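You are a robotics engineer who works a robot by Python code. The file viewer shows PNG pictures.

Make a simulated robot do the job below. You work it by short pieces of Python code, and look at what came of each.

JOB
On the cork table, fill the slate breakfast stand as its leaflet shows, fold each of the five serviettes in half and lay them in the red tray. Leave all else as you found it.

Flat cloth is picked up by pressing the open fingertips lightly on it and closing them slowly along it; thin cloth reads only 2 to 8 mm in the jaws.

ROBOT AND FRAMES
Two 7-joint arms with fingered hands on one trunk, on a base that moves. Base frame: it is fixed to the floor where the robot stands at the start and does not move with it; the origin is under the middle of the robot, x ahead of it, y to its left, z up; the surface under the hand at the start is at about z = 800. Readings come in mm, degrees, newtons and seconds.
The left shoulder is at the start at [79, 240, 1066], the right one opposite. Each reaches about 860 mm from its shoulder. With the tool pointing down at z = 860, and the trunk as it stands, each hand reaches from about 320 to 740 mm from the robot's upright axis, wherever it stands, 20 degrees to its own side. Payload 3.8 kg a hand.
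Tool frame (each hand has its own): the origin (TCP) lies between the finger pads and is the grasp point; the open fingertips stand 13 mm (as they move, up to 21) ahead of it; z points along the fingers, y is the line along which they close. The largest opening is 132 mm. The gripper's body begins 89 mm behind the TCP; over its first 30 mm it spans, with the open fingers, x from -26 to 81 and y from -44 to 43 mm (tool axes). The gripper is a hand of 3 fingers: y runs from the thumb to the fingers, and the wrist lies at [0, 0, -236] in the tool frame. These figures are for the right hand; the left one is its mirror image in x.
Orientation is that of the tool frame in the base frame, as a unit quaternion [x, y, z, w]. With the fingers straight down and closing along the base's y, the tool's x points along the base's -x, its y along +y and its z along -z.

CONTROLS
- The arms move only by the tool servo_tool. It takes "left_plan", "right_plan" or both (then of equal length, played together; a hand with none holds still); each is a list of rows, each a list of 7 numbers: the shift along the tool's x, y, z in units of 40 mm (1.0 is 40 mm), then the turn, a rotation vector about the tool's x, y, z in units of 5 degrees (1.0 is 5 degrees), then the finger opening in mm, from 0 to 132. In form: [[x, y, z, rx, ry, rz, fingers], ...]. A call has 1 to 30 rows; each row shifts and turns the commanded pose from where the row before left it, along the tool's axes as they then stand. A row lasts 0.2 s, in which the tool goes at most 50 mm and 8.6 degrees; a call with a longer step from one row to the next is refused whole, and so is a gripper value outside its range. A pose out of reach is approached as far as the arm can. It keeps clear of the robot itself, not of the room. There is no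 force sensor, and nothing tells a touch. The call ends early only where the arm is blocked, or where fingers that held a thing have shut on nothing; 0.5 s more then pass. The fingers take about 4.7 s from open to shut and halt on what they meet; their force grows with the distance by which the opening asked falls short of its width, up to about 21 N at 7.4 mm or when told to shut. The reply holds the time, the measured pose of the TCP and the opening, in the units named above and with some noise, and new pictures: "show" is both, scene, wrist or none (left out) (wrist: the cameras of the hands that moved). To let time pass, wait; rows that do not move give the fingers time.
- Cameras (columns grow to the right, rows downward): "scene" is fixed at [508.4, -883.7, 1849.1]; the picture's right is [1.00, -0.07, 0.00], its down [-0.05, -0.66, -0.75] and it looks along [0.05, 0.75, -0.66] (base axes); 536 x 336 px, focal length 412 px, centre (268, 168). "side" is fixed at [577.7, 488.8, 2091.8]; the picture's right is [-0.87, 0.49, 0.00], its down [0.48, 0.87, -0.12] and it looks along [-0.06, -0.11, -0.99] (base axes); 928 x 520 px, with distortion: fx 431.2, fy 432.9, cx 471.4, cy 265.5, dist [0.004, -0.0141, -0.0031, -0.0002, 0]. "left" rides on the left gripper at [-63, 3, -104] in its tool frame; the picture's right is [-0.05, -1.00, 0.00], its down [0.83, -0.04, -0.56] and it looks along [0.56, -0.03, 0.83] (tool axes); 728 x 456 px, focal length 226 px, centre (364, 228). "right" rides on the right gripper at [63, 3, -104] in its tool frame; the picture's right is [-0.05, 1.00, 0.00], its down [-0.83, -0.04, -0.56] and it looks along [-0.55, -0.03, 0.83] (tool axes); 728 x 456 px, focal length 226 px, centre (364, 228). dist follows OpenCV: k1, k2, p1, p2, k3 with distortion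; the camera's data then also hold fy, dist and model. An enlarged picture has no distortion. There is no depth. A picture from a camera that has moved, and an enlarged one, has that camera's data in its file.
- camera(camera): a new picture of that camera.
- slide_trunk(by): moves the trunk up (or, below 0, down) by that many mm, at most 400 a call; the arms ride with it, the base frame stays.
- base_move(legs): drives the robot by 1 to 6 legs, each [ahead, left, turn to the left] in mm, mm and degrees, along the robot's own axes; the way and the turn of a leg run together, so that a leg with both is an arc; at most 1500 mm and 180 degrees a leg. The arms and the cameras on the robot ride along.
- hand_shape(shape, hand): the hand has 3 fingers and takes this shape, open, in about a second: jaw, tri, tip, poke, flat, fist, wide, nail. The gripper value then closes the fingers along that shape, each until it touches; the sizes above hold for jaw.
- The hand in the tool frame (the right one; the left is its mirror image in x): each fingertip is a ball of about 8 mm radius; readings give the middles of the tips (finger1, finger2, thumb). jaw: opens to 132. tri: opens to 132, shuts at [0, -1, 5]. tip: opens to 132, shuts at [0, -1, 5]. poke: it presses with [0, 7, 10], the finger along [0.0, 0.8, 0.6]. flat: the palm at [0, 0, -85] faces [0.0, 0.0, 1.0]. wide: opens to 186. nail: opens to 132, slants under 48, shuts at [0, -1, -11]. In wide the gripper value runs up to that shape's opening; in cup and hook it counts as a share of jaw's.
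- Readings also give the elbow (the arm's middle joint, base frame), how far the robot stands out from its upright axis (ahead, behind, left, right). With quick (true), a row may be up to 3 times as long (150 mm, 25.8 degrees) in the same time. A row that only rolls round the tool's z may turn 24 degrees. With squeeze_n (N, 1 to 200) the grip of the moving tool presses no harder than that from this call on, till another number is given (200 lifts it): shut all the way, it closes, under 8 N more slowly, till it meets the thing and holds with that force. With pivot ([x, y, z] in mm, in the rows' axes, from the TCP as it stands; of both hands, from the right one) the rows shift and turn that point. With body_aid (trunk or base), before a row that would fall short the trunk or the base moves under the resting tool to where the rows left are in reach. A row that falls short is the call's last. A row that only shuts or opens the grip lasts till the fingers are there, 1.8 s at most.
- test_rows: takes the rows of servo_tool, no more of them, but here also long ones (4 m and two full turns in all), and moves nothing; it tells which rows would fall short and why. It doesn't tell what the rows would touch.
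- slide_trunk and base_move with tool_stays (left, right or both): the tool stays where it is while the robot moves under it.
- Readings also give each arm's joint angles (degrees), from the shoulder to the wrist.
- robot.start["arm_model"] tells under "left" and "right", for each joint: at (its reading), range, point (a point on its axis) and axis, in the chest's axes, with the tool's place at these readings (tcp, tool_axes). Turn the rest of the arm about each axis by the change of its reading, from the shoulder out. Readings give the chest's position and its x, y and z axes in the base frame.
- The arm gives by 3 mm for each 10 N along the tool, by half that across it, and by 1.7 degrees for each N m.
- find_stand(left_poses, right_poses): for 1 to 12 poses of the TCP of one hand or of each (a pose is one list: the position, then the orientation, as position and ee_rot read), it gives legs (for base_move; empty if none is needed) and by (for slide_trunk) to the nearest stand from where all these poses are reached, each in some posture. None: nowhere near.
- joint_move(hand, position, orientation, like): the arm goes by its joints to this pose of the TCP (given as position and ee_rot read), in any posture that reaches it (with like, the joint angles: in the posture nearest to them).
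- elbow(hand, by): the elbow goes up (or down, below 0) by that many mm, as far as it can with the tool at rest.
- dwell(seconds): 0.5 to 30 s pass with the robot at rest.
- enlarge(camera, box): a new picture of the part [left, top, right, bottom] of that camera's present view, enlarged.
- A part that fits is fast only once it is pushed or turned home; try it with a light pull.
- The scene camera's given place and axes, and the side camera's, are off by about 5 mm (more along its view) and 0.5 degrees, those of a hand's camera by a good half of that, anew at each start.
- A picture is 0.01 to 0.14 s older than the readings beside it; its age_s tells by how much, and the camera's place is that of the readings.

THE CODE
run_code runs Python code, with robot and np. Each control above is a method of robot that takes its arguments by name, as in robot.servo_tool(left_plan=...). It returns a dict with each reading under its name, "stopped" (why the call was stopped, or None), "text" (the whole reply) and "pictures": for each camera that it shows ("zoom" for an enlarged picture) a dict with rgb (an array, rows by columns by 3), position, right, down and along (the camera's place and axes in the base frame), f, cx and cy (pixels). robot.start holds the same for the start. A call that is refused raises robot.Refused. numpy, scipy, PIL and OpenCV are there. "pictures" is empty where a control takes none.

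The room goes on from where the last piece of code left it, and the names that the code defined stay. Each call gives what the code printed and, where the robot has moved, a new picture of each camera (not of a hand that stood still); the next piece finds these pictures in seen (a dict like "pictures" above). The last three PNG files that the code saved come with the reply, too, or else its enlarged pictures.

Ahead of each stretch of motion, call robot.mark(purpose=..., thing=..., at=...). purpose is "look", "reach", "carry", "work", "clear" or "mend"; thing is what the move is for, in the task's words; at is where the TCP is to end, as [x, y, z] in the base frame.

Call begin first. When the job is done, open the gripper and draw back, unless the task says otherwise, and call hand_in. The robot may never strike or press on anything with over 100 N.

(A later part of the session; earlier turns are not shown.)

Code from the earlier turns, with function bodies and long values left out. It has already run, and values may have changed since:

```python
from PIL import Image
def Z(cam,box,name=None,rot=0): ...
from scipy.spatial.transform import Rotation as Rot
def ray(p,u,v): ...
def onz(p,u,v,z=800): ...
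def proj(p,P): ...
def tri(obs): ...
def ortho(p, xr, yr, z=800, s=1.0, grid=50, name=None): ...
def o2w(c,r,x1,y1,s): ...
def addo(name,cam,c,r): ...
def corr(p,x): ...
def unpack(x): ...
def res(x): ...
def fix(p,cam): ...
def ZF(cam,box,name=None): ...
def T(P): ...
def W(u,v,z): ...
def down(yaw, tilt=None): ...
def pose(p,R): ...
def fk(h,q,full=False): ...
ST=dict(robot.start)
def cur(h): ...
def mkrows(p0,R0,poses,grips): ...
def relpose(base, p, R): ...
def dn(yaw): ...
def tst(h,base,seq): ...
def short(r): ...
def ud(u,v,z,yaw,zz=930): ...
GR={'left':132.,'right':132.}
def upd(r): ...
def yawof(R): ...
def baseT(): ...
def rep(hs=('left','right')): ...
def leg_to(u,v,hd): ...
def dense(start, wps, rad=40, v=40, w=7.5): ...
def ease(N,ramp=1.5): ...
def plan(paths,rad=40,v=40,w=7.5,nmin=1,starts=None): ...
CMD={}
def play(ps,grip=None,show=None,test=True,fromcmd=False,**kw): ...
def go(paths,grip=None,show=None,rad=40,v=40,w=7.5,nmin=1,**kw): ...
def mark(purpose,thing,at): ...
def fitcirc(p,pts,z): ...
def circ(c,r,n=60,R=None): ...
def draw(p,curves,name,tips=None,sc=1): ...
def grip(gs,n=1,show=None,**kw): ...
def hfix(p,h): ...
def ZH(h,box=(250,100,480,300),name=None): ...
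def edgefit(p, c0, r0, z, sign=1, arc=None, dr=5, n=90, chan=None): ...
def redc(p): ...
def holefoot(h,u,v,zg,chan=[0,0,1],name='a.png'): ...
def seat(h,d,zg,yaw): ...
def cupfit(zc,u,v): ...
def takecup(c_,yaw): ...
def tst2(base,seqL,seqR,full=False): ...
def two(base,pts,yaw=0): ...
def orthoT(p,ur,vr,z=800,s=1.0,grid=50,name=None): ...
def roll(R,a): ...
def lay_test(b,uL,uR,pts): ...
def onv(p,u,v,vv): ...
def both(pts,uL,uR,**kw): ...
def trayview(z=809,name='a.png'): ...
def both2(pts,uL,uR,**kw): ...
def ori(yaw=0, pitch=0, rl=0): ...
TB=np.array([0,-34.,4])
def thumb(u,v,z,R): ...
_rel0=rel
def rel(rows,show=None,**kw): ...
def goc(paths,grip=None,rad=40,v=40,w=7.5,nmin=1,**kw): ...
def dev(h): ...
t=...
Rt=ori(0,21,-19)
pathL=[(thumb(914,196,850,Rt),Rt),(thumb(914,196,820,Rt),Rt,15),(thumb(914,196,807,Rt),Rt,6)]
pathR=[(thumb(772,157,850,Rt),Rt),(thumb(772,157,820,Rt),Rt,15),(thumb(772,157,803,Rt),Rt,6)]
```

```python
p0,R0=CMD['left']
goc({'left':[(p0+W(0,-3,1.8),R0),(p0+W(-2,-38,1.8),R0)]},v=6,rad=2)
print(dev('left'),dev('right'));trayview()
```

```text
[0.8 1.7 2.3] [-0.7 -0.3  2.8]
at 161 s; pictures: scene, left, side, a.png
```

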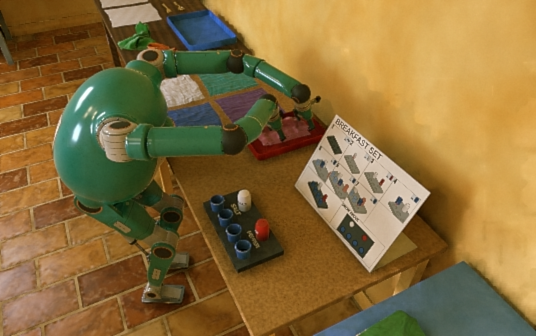

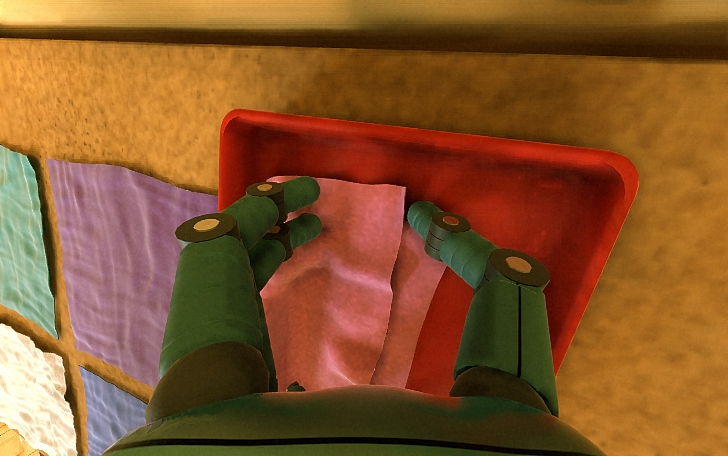

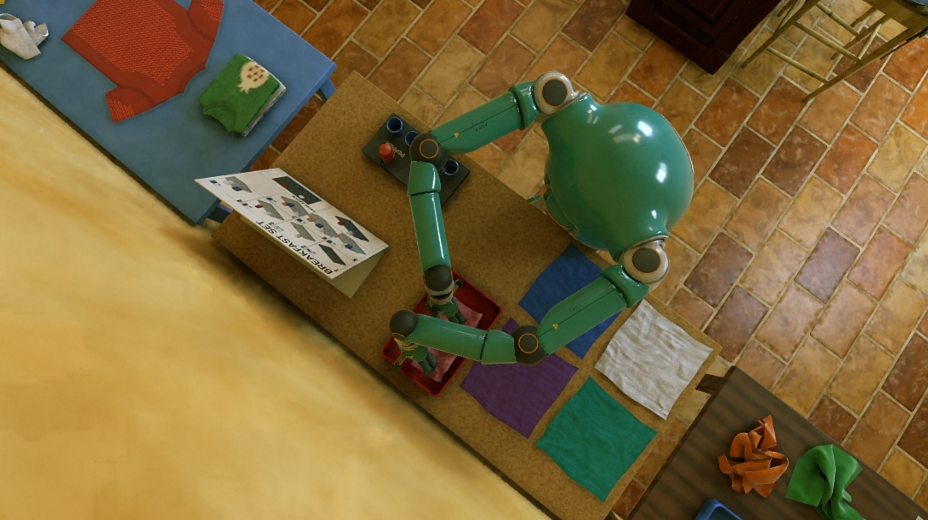

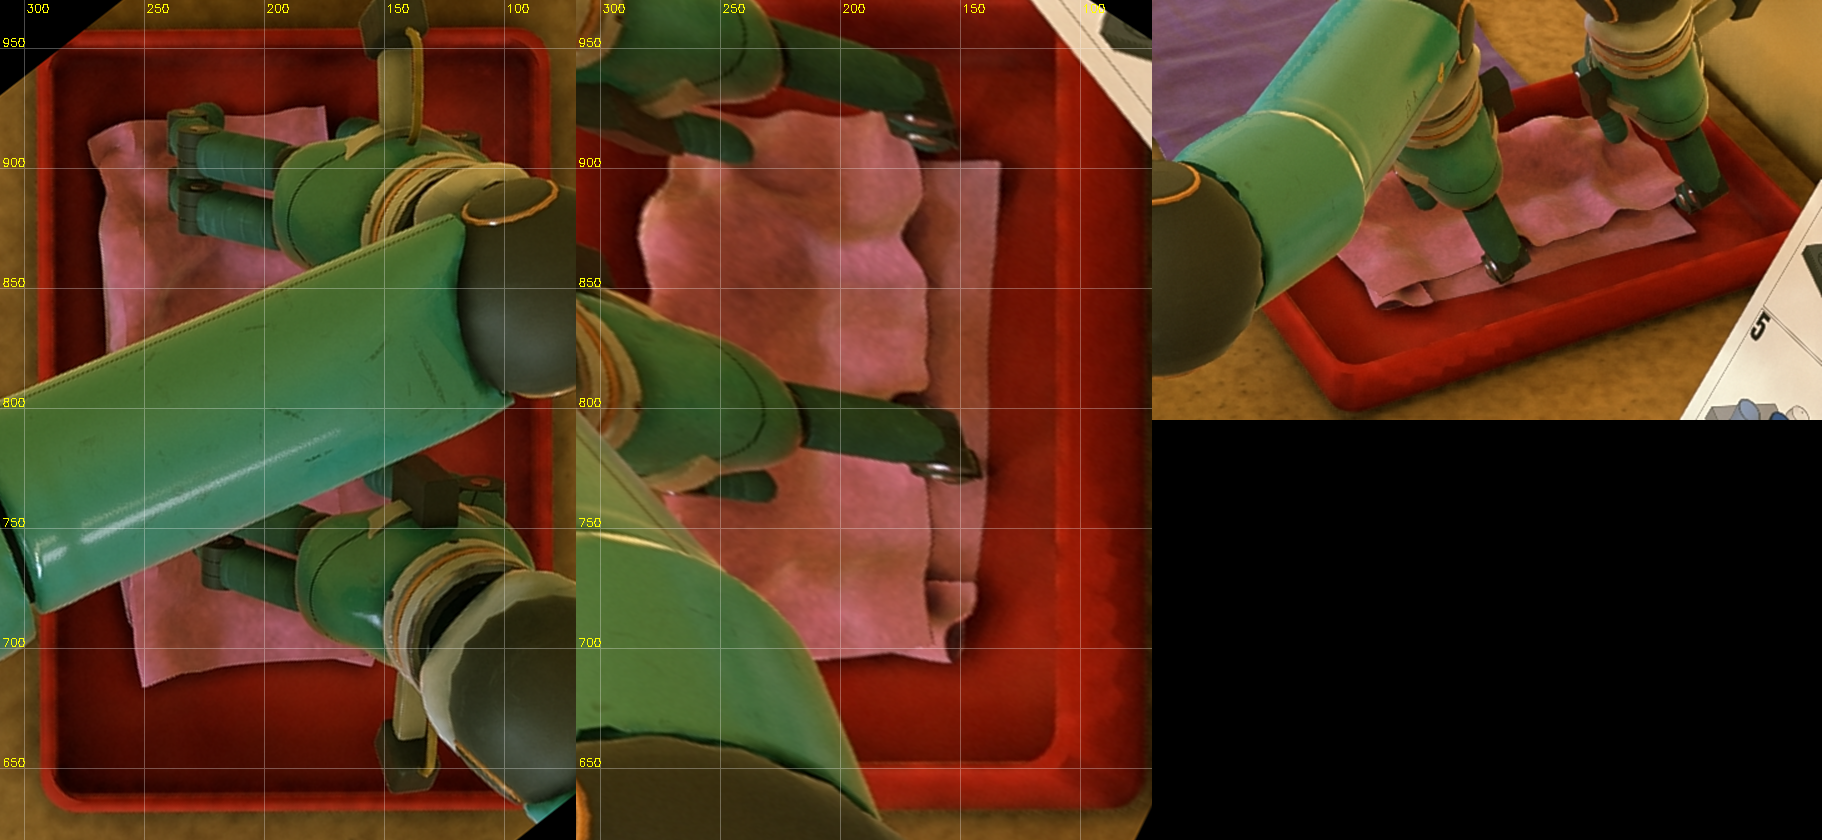

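```python
FB=np.array([12,23.,4.7])
def finger(u,v,z,R): return W(u,v,z+8)-R.apply(FB)
Rf=ori(0,20,12)
p0,R0=CMD['left']
mark('work','pink serviette',finger(910,160,809,Rf))
goc({'left':[(p0+[0,0,20],R0,12),(finger(911,197,832,Rf),Rf,15),(finger(911,197,816,Rf),Rf,10),(finger(911,197,808.5,Rf),Rf,6)]},grip={'left':30},rad=8,w=8)
print(dev('left'),dev('right'));rep(['left'])
a=ZH('left',(230,110,500,300),'b.png')
```

```text
[0.4 0.9 1.6] [-0.3  0.1  2.8]
left T [919.5 176.4 831. ] yaw -0.3 zdir [0.334, -0.206, -0.92] open 30.2 q [103.0, 55.0, -72.0, 75.0, -105.0, 68.0, -22.0] tips [[-11.8, 22.8, 5.1], [12.2, 22.6, 3.8], [0.3, -23.4, 4.4]]
base [196.7 299.1 -24.9] t 163.2 chest [108.8, 351.6, 1075.4]
at 163 s; pictures: scene, left, side, b.png
```

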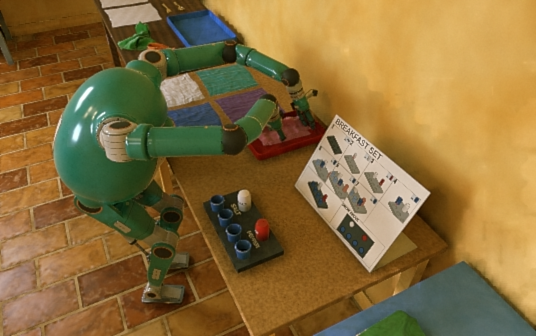

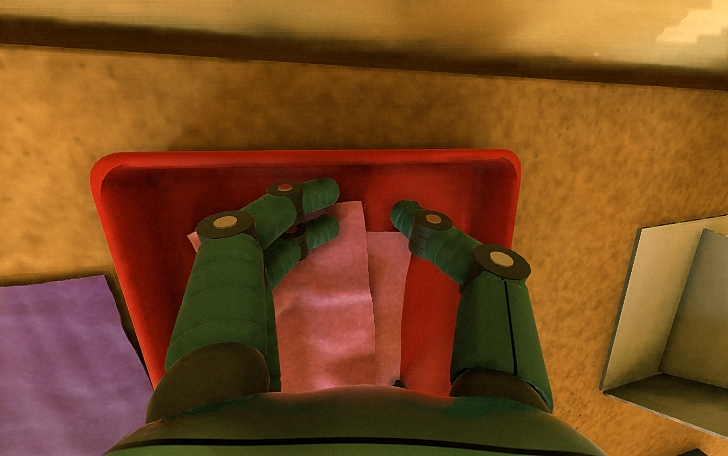

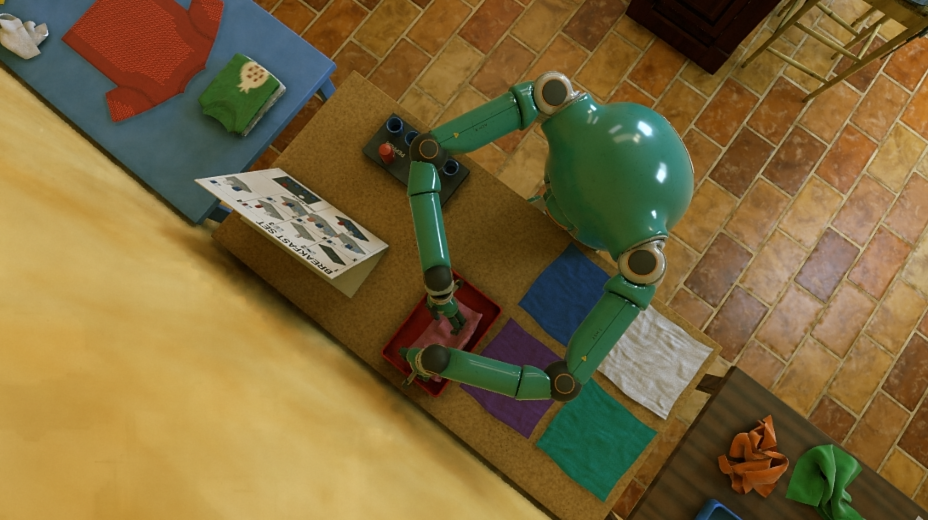

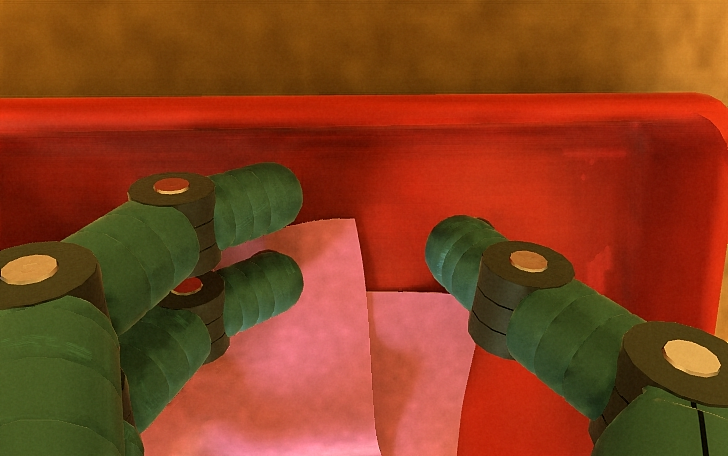

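```python
p0,R0=CMD['left']
goc({'left':[(p0+W(0,-36,0),R0)]},v=6)
print(dev('left'),dev('right'));trayview()
a=ZH('left',(230,110,500,300),'b.png')
```

```text
[1.  2.2 3.1] [-0.2  0.4  2.8]
at 165 s; pictures: scene, left, side, a.png, b.png
```

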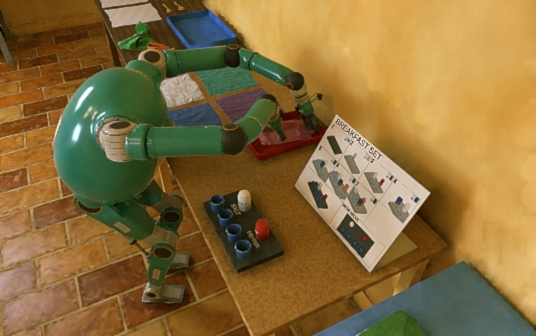

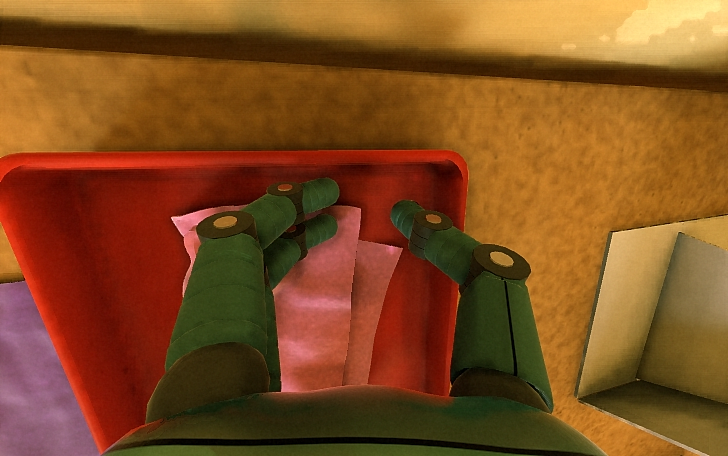

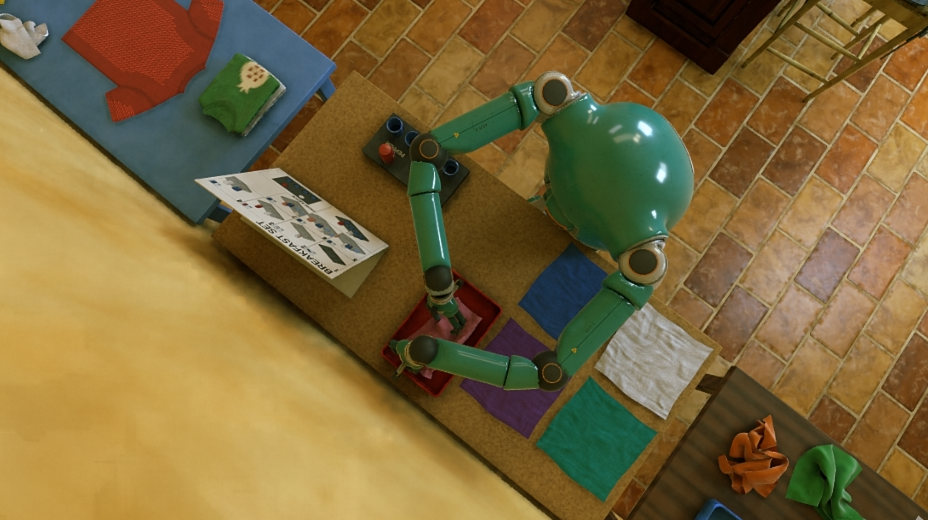

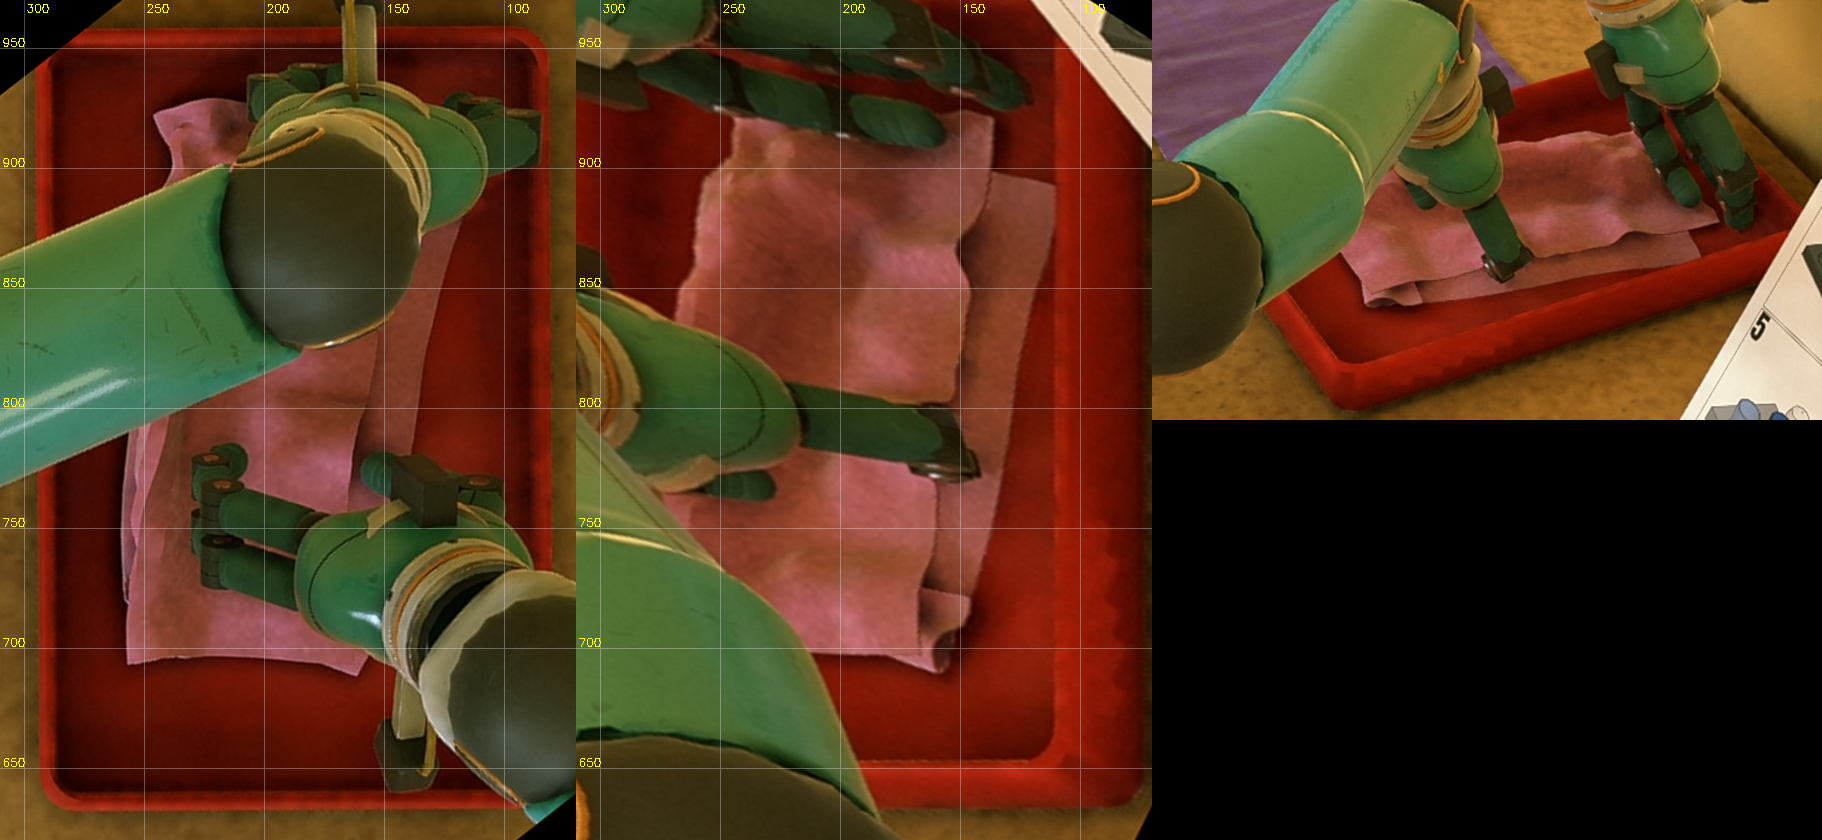

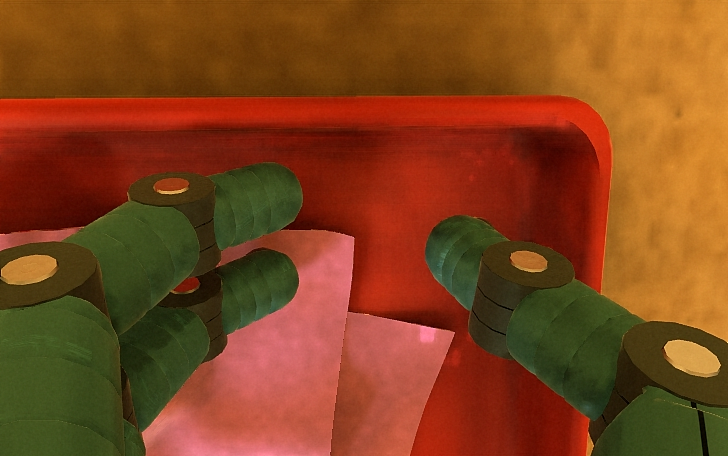

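```python
SPU=(197,400,-25)
pl,Rl=relpose(SPU,W(858,467,905),dn(0)); pr,Rr=relpose(SPU,W(662,467,905),dn(0))
mark('clear','pink serviette',pr)
goc({'left':[(CMD['left'][0]+[0,0,50],CMD['left'][1],20),(pl,Rl)],'right':[(CMD['right'][0]+[0,0,50],CMD['right'][1],20),(pr,Rr)]},grip={'left':[30,30,52],'right':52},rad=25)
mark('reach','purple serviette',W(662,467,813))
r=upd(robot.base_move(legs=[leg_to(*SPU)]));rep()
trayview(name='b.png')
def clothview(ur,vr,name='a.png',s=2.2):
    pR=hfix(robot.camera(camera='right')['pictures']['right'],'right');pL=hfix(robot.camera(camera='left')['pictures']['left'],'left')
    a=orthoT(pR,ur,vr,800,s);b=orthoT(pL,ur,vr,804,s)
    Image.fromarray(np.hstack([a,b])).save(name);return pR,pL
pR,pL=clothview((600,930),(290,610))
```

```text
left T [858.  469.9 905.8] yaw -0.0 zdir [0.0, 0.002, -1.0] open 51.4 q [106.0, 78.0, -70.0, 85.0, -83.0, 93.0, -33.0] tips [[-11.7, 33.1, 5.2], [11.4, 33.9, 4.8], [0.0, -34.5, 4.0]]
right T [661.1 469.2 905. ] yaw 0.3 zdir [0.004, -0.001, -1.0] open 51.6 q [138.0, -2.0, -83.0, 55.0, 109.0, -86.0, -30.0] tips [[11.3, 33.8, 5.1], [-11.9, 32.9, 4.8], [0.2, -34.6, 3.7]]
base [200.9 406.3 -24.8] t 169.3 chest [70.4, 445.5, 1074.8]
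at 169 s; pictures: scene, right, left, side, b.png, a.png
```

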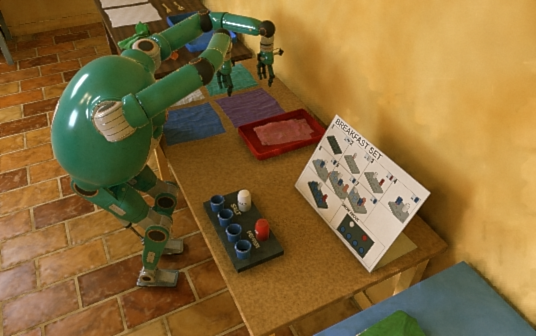

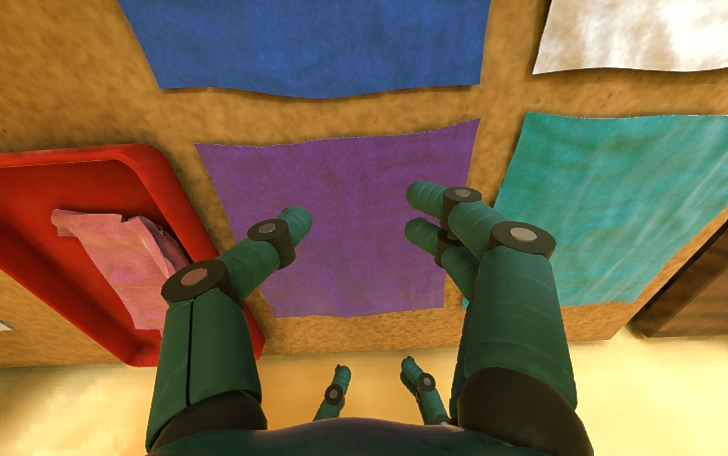

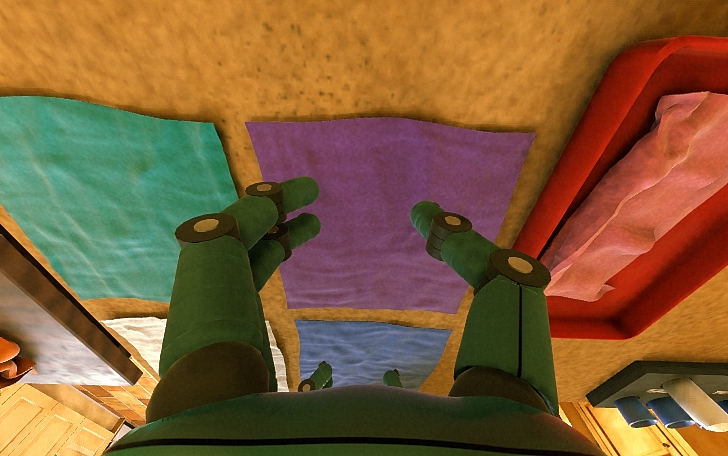

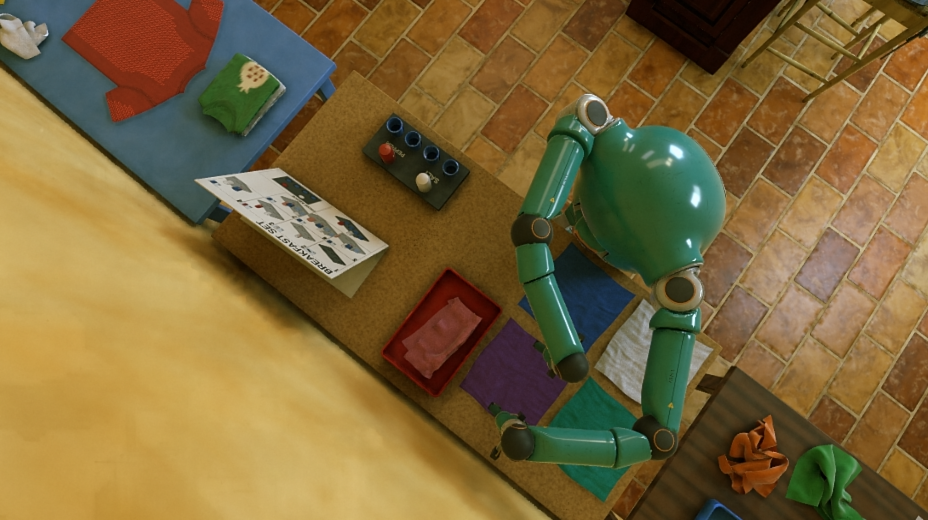

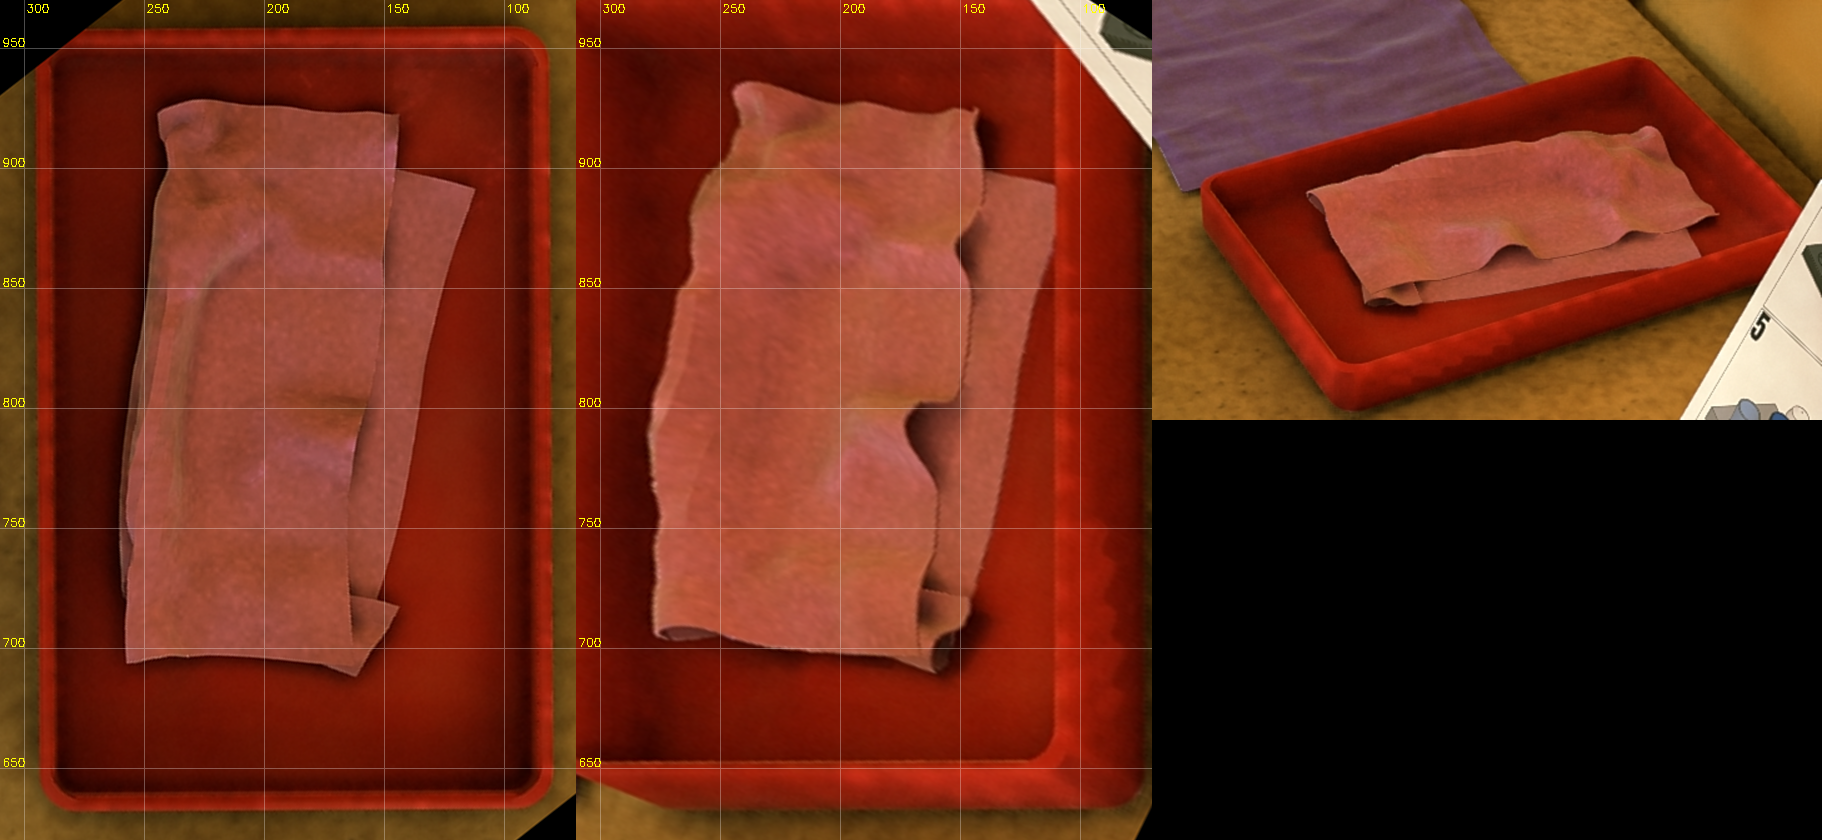

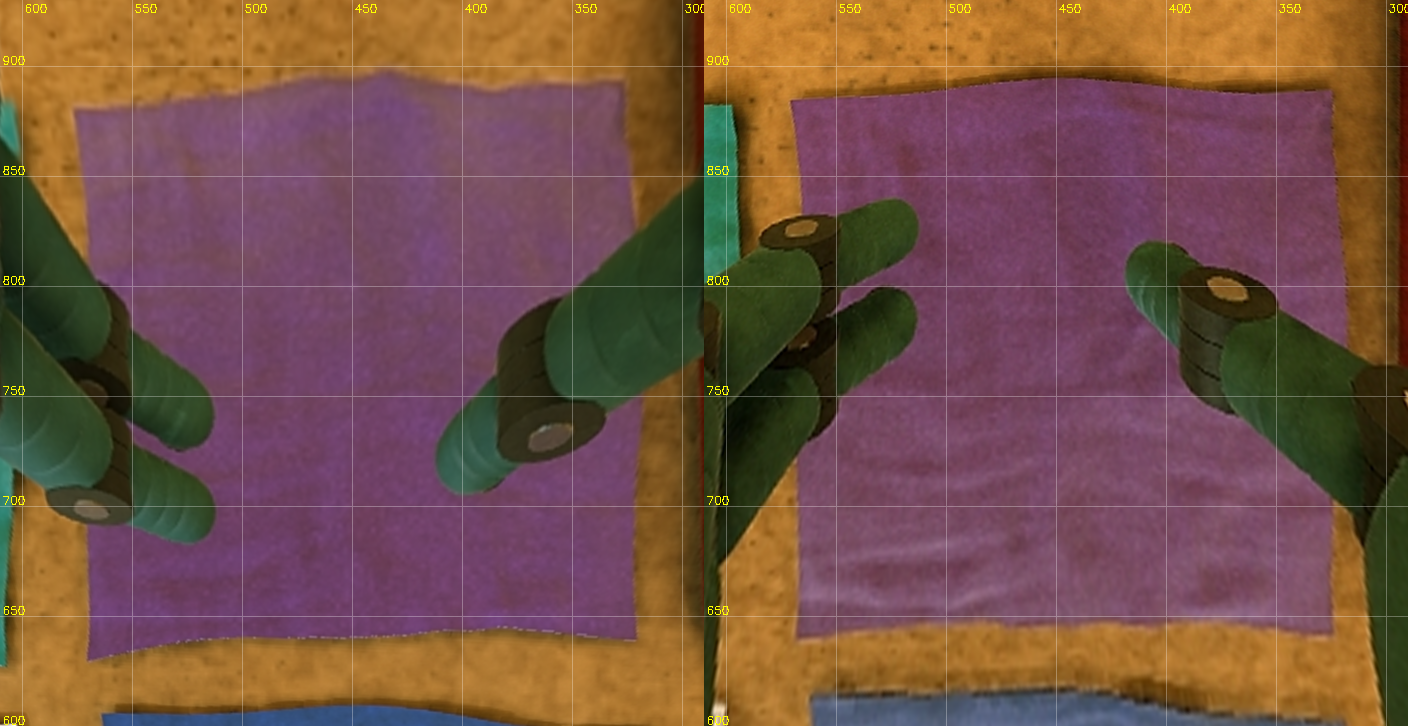

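```python
def touch(uL,vL,uR,vR,zL=816.,zR=810.5,want=1.8):
    R_=roll(dn(0),-0.5);gl,gr=W(uL,vL,zL),W(uR,vR,zR)
    go({'left':[(gl+[0,0,40],R_,30),(gl+[0,0,12],R_,20),(gl,R_,6)],'right':[(gr+[0,0,40],R_,30),(gr+[0,0,12],R_,20),(gr,R_,6)]},rad=15)
    for it in range(3):
        d={h:dev(h)[2] for h in('left','right')};print('press',d,[cur(h)[0][2] for h in d])
        c={h:(want-x if x>0.9 else 2.2) for h,x in d.items()}
        if all(abs(x)<0.75 for x in c.values()): break
        rel({h:[[0,0,c[h] if abs(c[h])>=0.4 else 0,0,0,0,GR[h]]] for h in c})
mark('reach','purple serviette',W(666,466,812))
touch(868,465.5,666,466)
rep()
```

```text
press {'left': np.float64(0.8999999999999773), 'right': np.float64(0.7999999999999545)} [np.float64(816.9), np.float64(811.3)]
press {'left': np.float64(2.799916230741246), 'right': np.float64(2.6999162307412234)} [np.float64(816.6), np.float64(811.0)]
press {'left': np.float64(1.8000380737461228), 'right': np.float64(2.1000342660524893)} [np.float64(816.6), np.float64(811.3)]
left T [867.9 465.3 816.6] yaw -0.0 zdir [0.007, 0.003, -1.0] open 52.0 q [98.0, 74.0, -72.0, 83.0, -87.0, 84.0, -33.0] tips [[-12.6, 34.0, 5.1], [11.4, 33.9, 4.8], [0.0, -34.5, 4.0]]
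right T [665.7 466.1 811.3] yaw -0.2 zdir [-0.001, 0.006, -1.0] open 51.2 q [129.0, -5.0, -89.0, 54.0, 104.0, -78.0, -30.0] tips [[11.3, 33.8, 5.1], [-11.9, 32.9, 4.8], [0.2, -34.6, 3.7]]
base [200.8 406.5 -24.8] t 172.2 chest [70.3, 445.1, 1073.7]
at 172 s; pictures: scene, right, left, side
```

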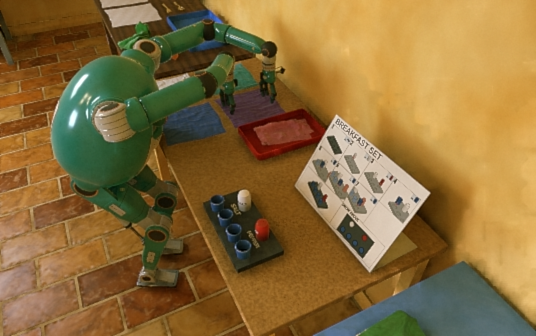

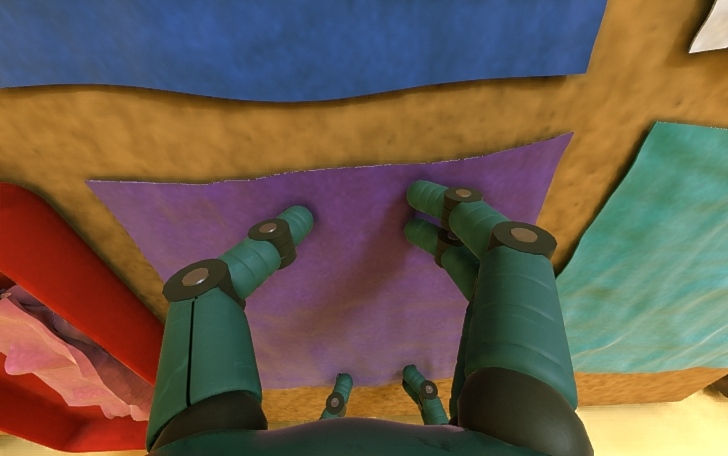

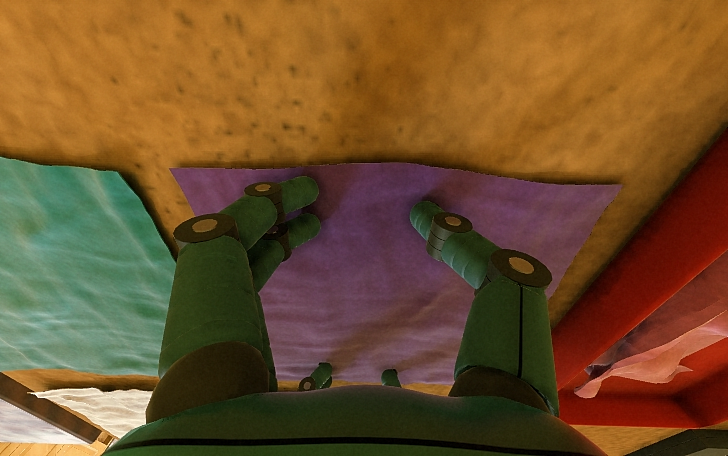

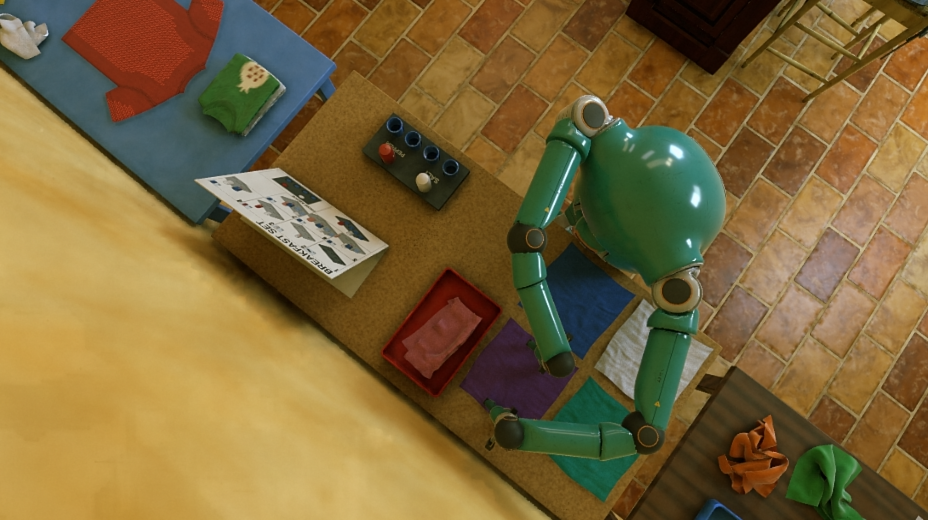

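```python
def pinch(g0=52):
    gs=list(np.arange(g0-4,0,-4))+[0]
    rel({h:[[0,0,0.03,-0.04,0,0,g] for g in gs] for h in('left','right')},squeeze_n=20)
    rep()
def pinchview(name='a.png',box=(170,100,560,300)):
    a=ZH('left',box);b=ZH('right',box)
    Image.fromarray(np.hstack([a['rgb'],b['rgb']])).save(name)
mark('work','purple serviette',W(666,466,812))
pinch();pinchview();_=clothview((600,930),(290,610),'b.png')
```

```text
left T [867.9 465.  816.5] yaw -0.0 zdir [0.004, 0.02, -1.0] open 0.0 q [98.0, 73.0, -72.0, 83.0, -88.0, 84.0, -33.0] tips [[-11.8, 2.0, 3.4], [11.8, 1.1, 5.1], [0.0, -1.1, 3.1]]
right T [665.8 465.9 810.5] yaw -0.1 zdir [0.004, 0.022, -1.0] open 1.8 q [129.0, -5.0, -89.0, 56.0, 104.0, -77.0, -30.0] tips [[11.9, 7.0, 3.7], [-11.6, 2.3, 2.3], [0.3, -2.4, 0.5]]
base [200.8 406.5 -24.8] t 177.6 chest [70.5, 445.0, 1073.7]
at 178 s; pictures: scene, right, left, side, a.png, b.png
```

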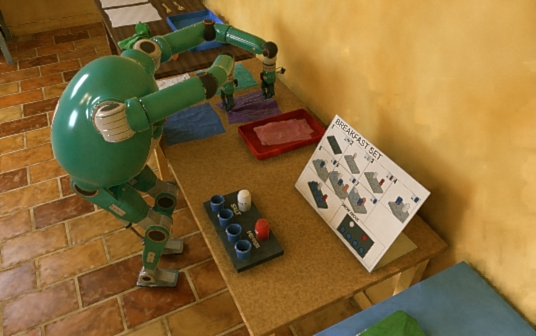

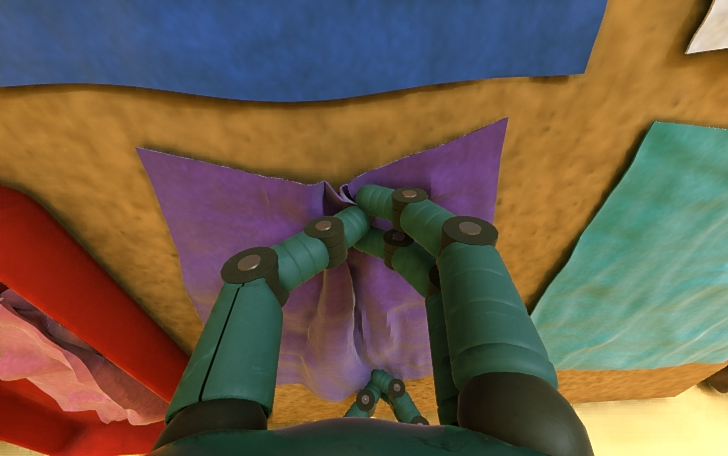

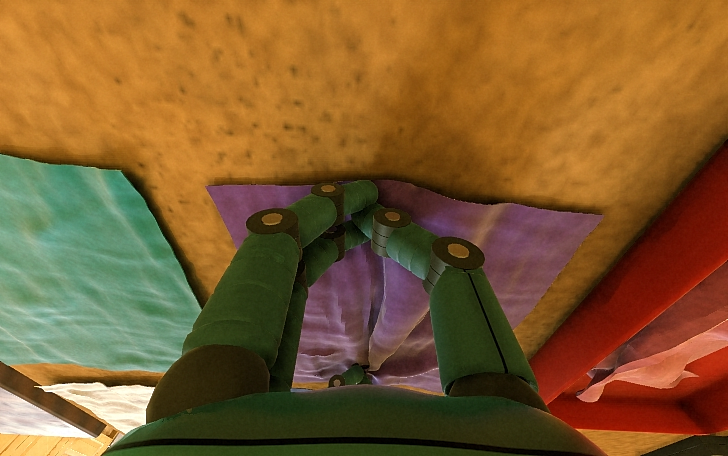

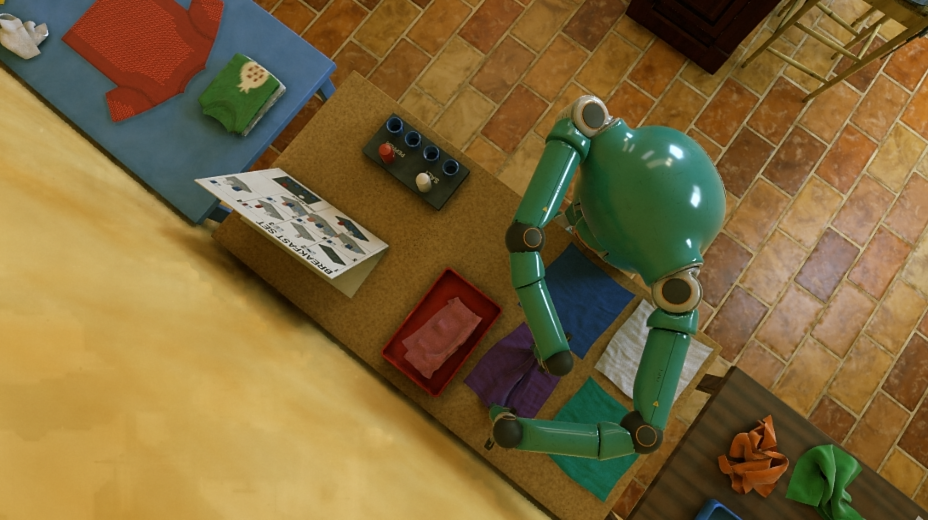

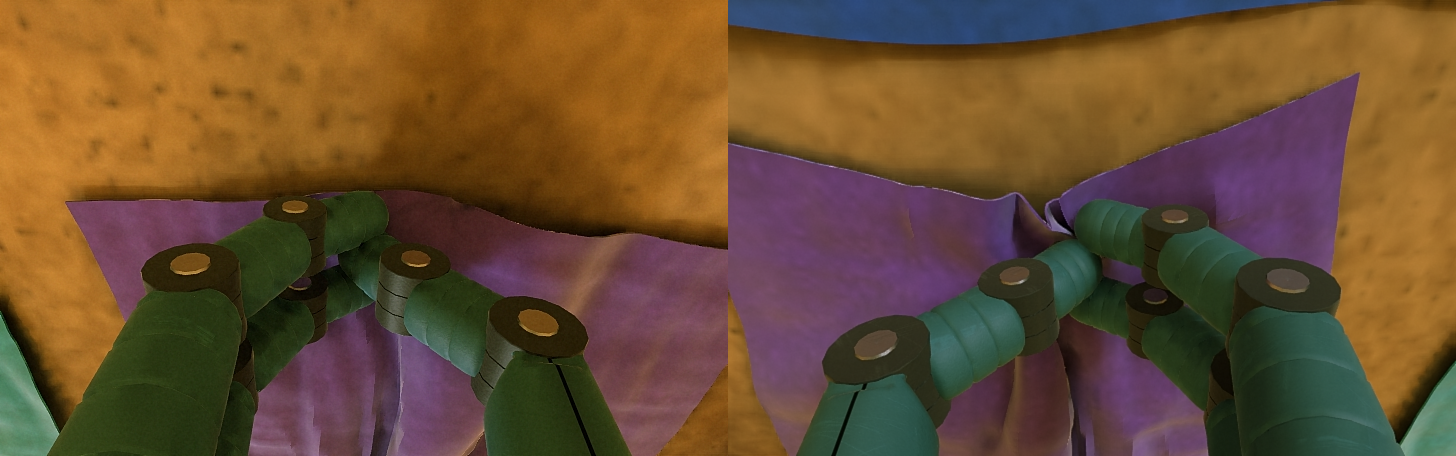

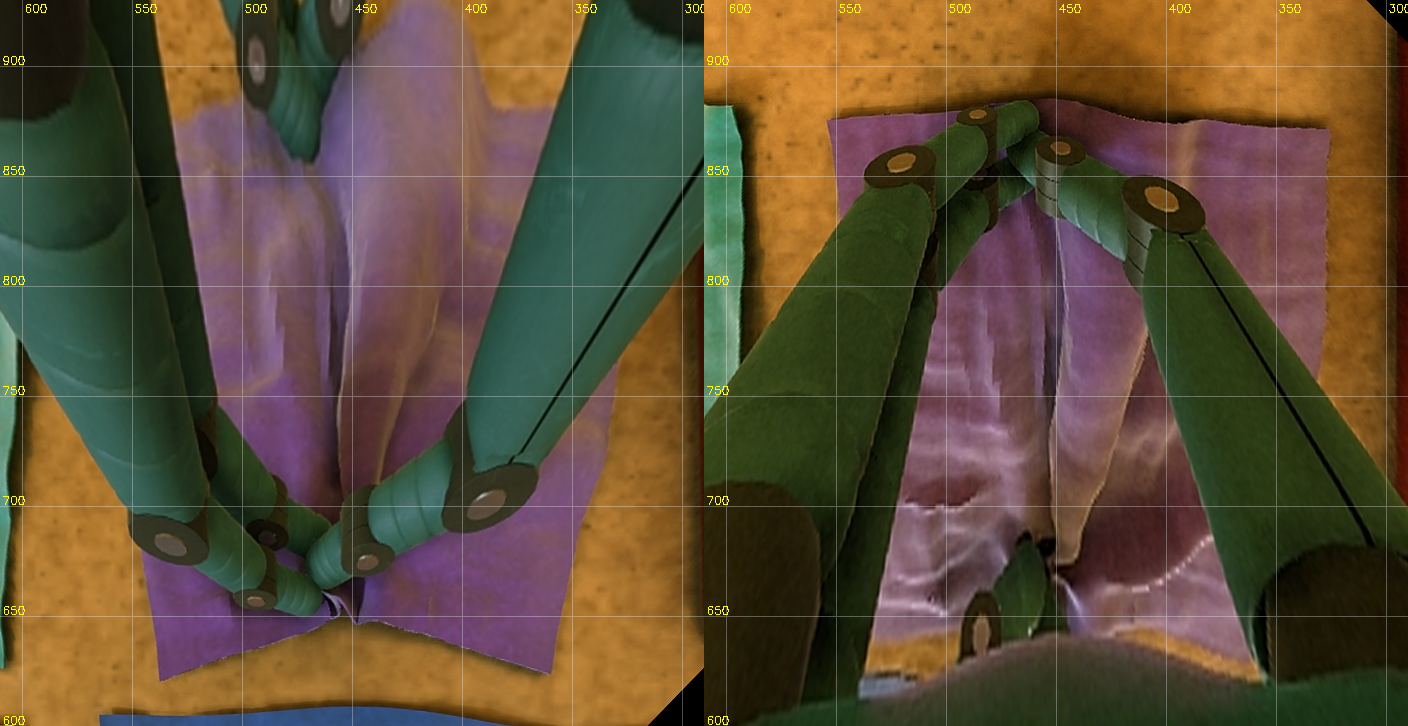

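```python
mark('mend','purple serviette',W(858,453,814))
R_=roll(dn(0),-0.9);g=W(858,453,813.6);p0,R0=CMD['left']
goc({'left':[(p0+[0,0,26],R0,8),(g+[0,0,28],R_,3)]},grip={'left':[0,0,60]},rad=6,nmin=13)
goc({'left':[(g+[0,0,10],R_,10),(g,R_,6)]},rad=4)
print(dev('left'));rep(['left'])
a=ZH('left',(170,100,560,300),'a.png')
gs=[56,52,48,44,40,36,32,28]
rel({'left':[[0,0,0.0,-0.04,0,0,g] for g in gs]});rep(['left'])
b=ZH('left',(170,100,560,300),'b.png')
```

```text
[ 0.5 -0.3  3.1]
left T [858.5 452.7 816.7] yaw -0.0 zdir [0.005, 0.015, -1.0] open 60.0 q [98.0, 73.0, -72.0, 85.0, -88.0, 85.0, -30.0] tips [[-11.7, 37.1, 6.4], [12.3, 37.7, 4.7], [0.1, -39.1, 4.3]]
base [200.8 406.5 -24.8] t 181.7 chest [70.3, 445.1, 1073.8]
left T [858.2 453.6 815. ] yaw -0.0 zdir [0.004, 0.022, -1.0] open 25.2 q [98.0, 73.0, -72.0, 85.0, -88.0, 85.0, -30.0] tips [[-12.1, 16.2, 3.4], [11.2, 18.3, 4.0], [-0.2, -15.6, 2.6]]
base [200.8 406.5 -24.8] t 185.4 chest [70.5, 445.3, 1073.7]
at 185 s; pictures: scene, left, side, a.png, b.png
```

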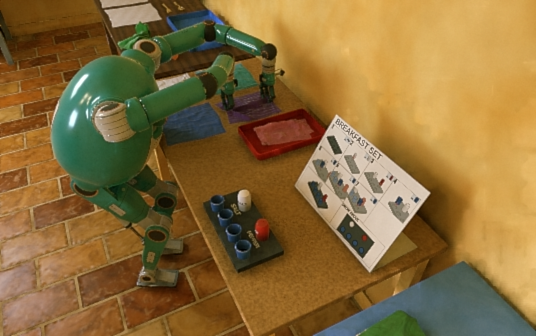

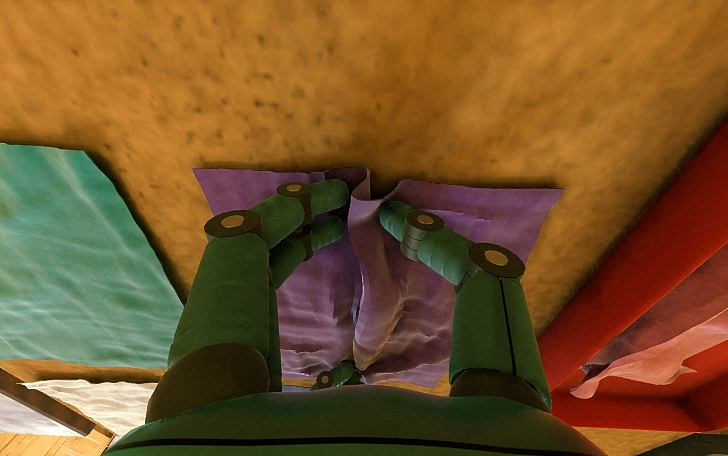

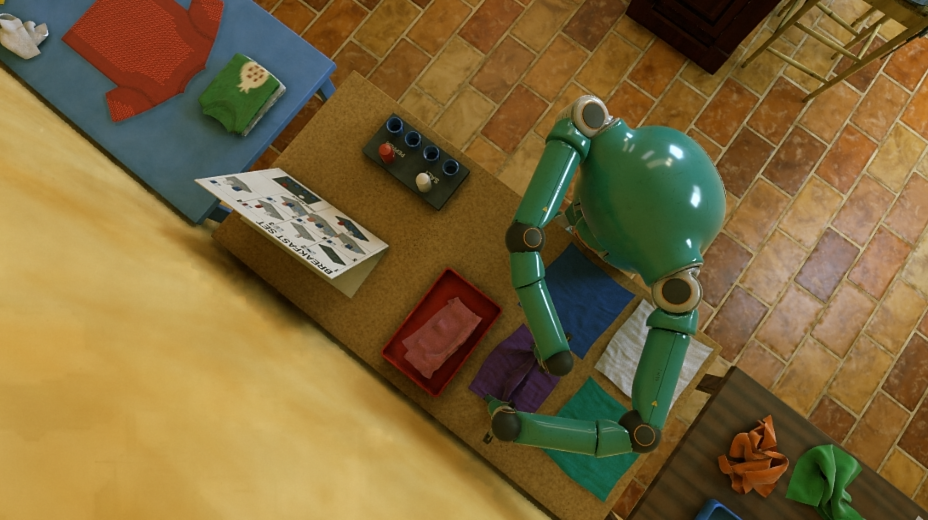

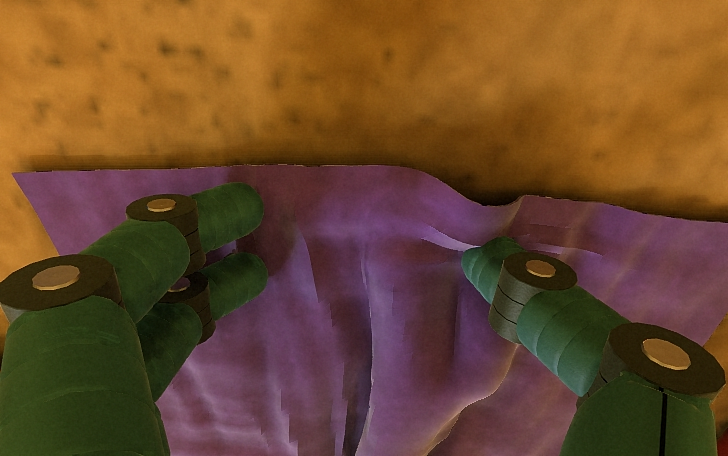

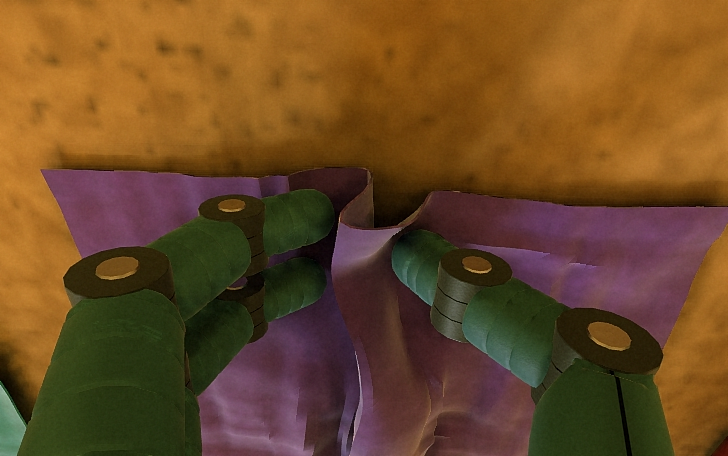

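```python
rel({'left':[[0,3.2,0.07,0,0,0,g] for g in (23,18,13,9,4,0)]});rep(['left'])
pinchview('a.png');_=clothview((600,930),(290,610),'b.png')
mark('work','purple serviette',W(666,466,975))
def lift0():
    rel({h:[[0,0,-d,0,0,0,0] for d in (3,6,8,8,8)] for h in('left','right')})
    print('open',ST['left_opening'],ST['right_opening'],ST['left_fingertips'],ST['right_fingertips'])
lift0();pinchview('c.png')
```

```text
left T [857.5 470.8 814.8] yaw -0.0 zdir [0.004, 0.018, -1.0] open 6.6 q [98.0, 75.0, -73.0, 86.0, -87.0, 83.0, -32.0] tips [[-11.9, 6.1, 3.4], [11.3, 5.3, 3.2], [-0.5, -5.2, -0.5]]
base [200.8 406.5 -24.8] t 187.1 chest [70.2, 445.1, 1075.5]
open 3.6 0.0 [[-11.8, 7.0, 3.6], [11.8, 6.1, 4.9], [-0.3, -3.9, 0.6]] [[11.8, 1.0, 2.4], [-12.6, 1.4, 2.4], [-0.4, 1.2, 0.0]]
at 188 s; pictures: scene, right, left, side, a.png, b.png, c.png
```

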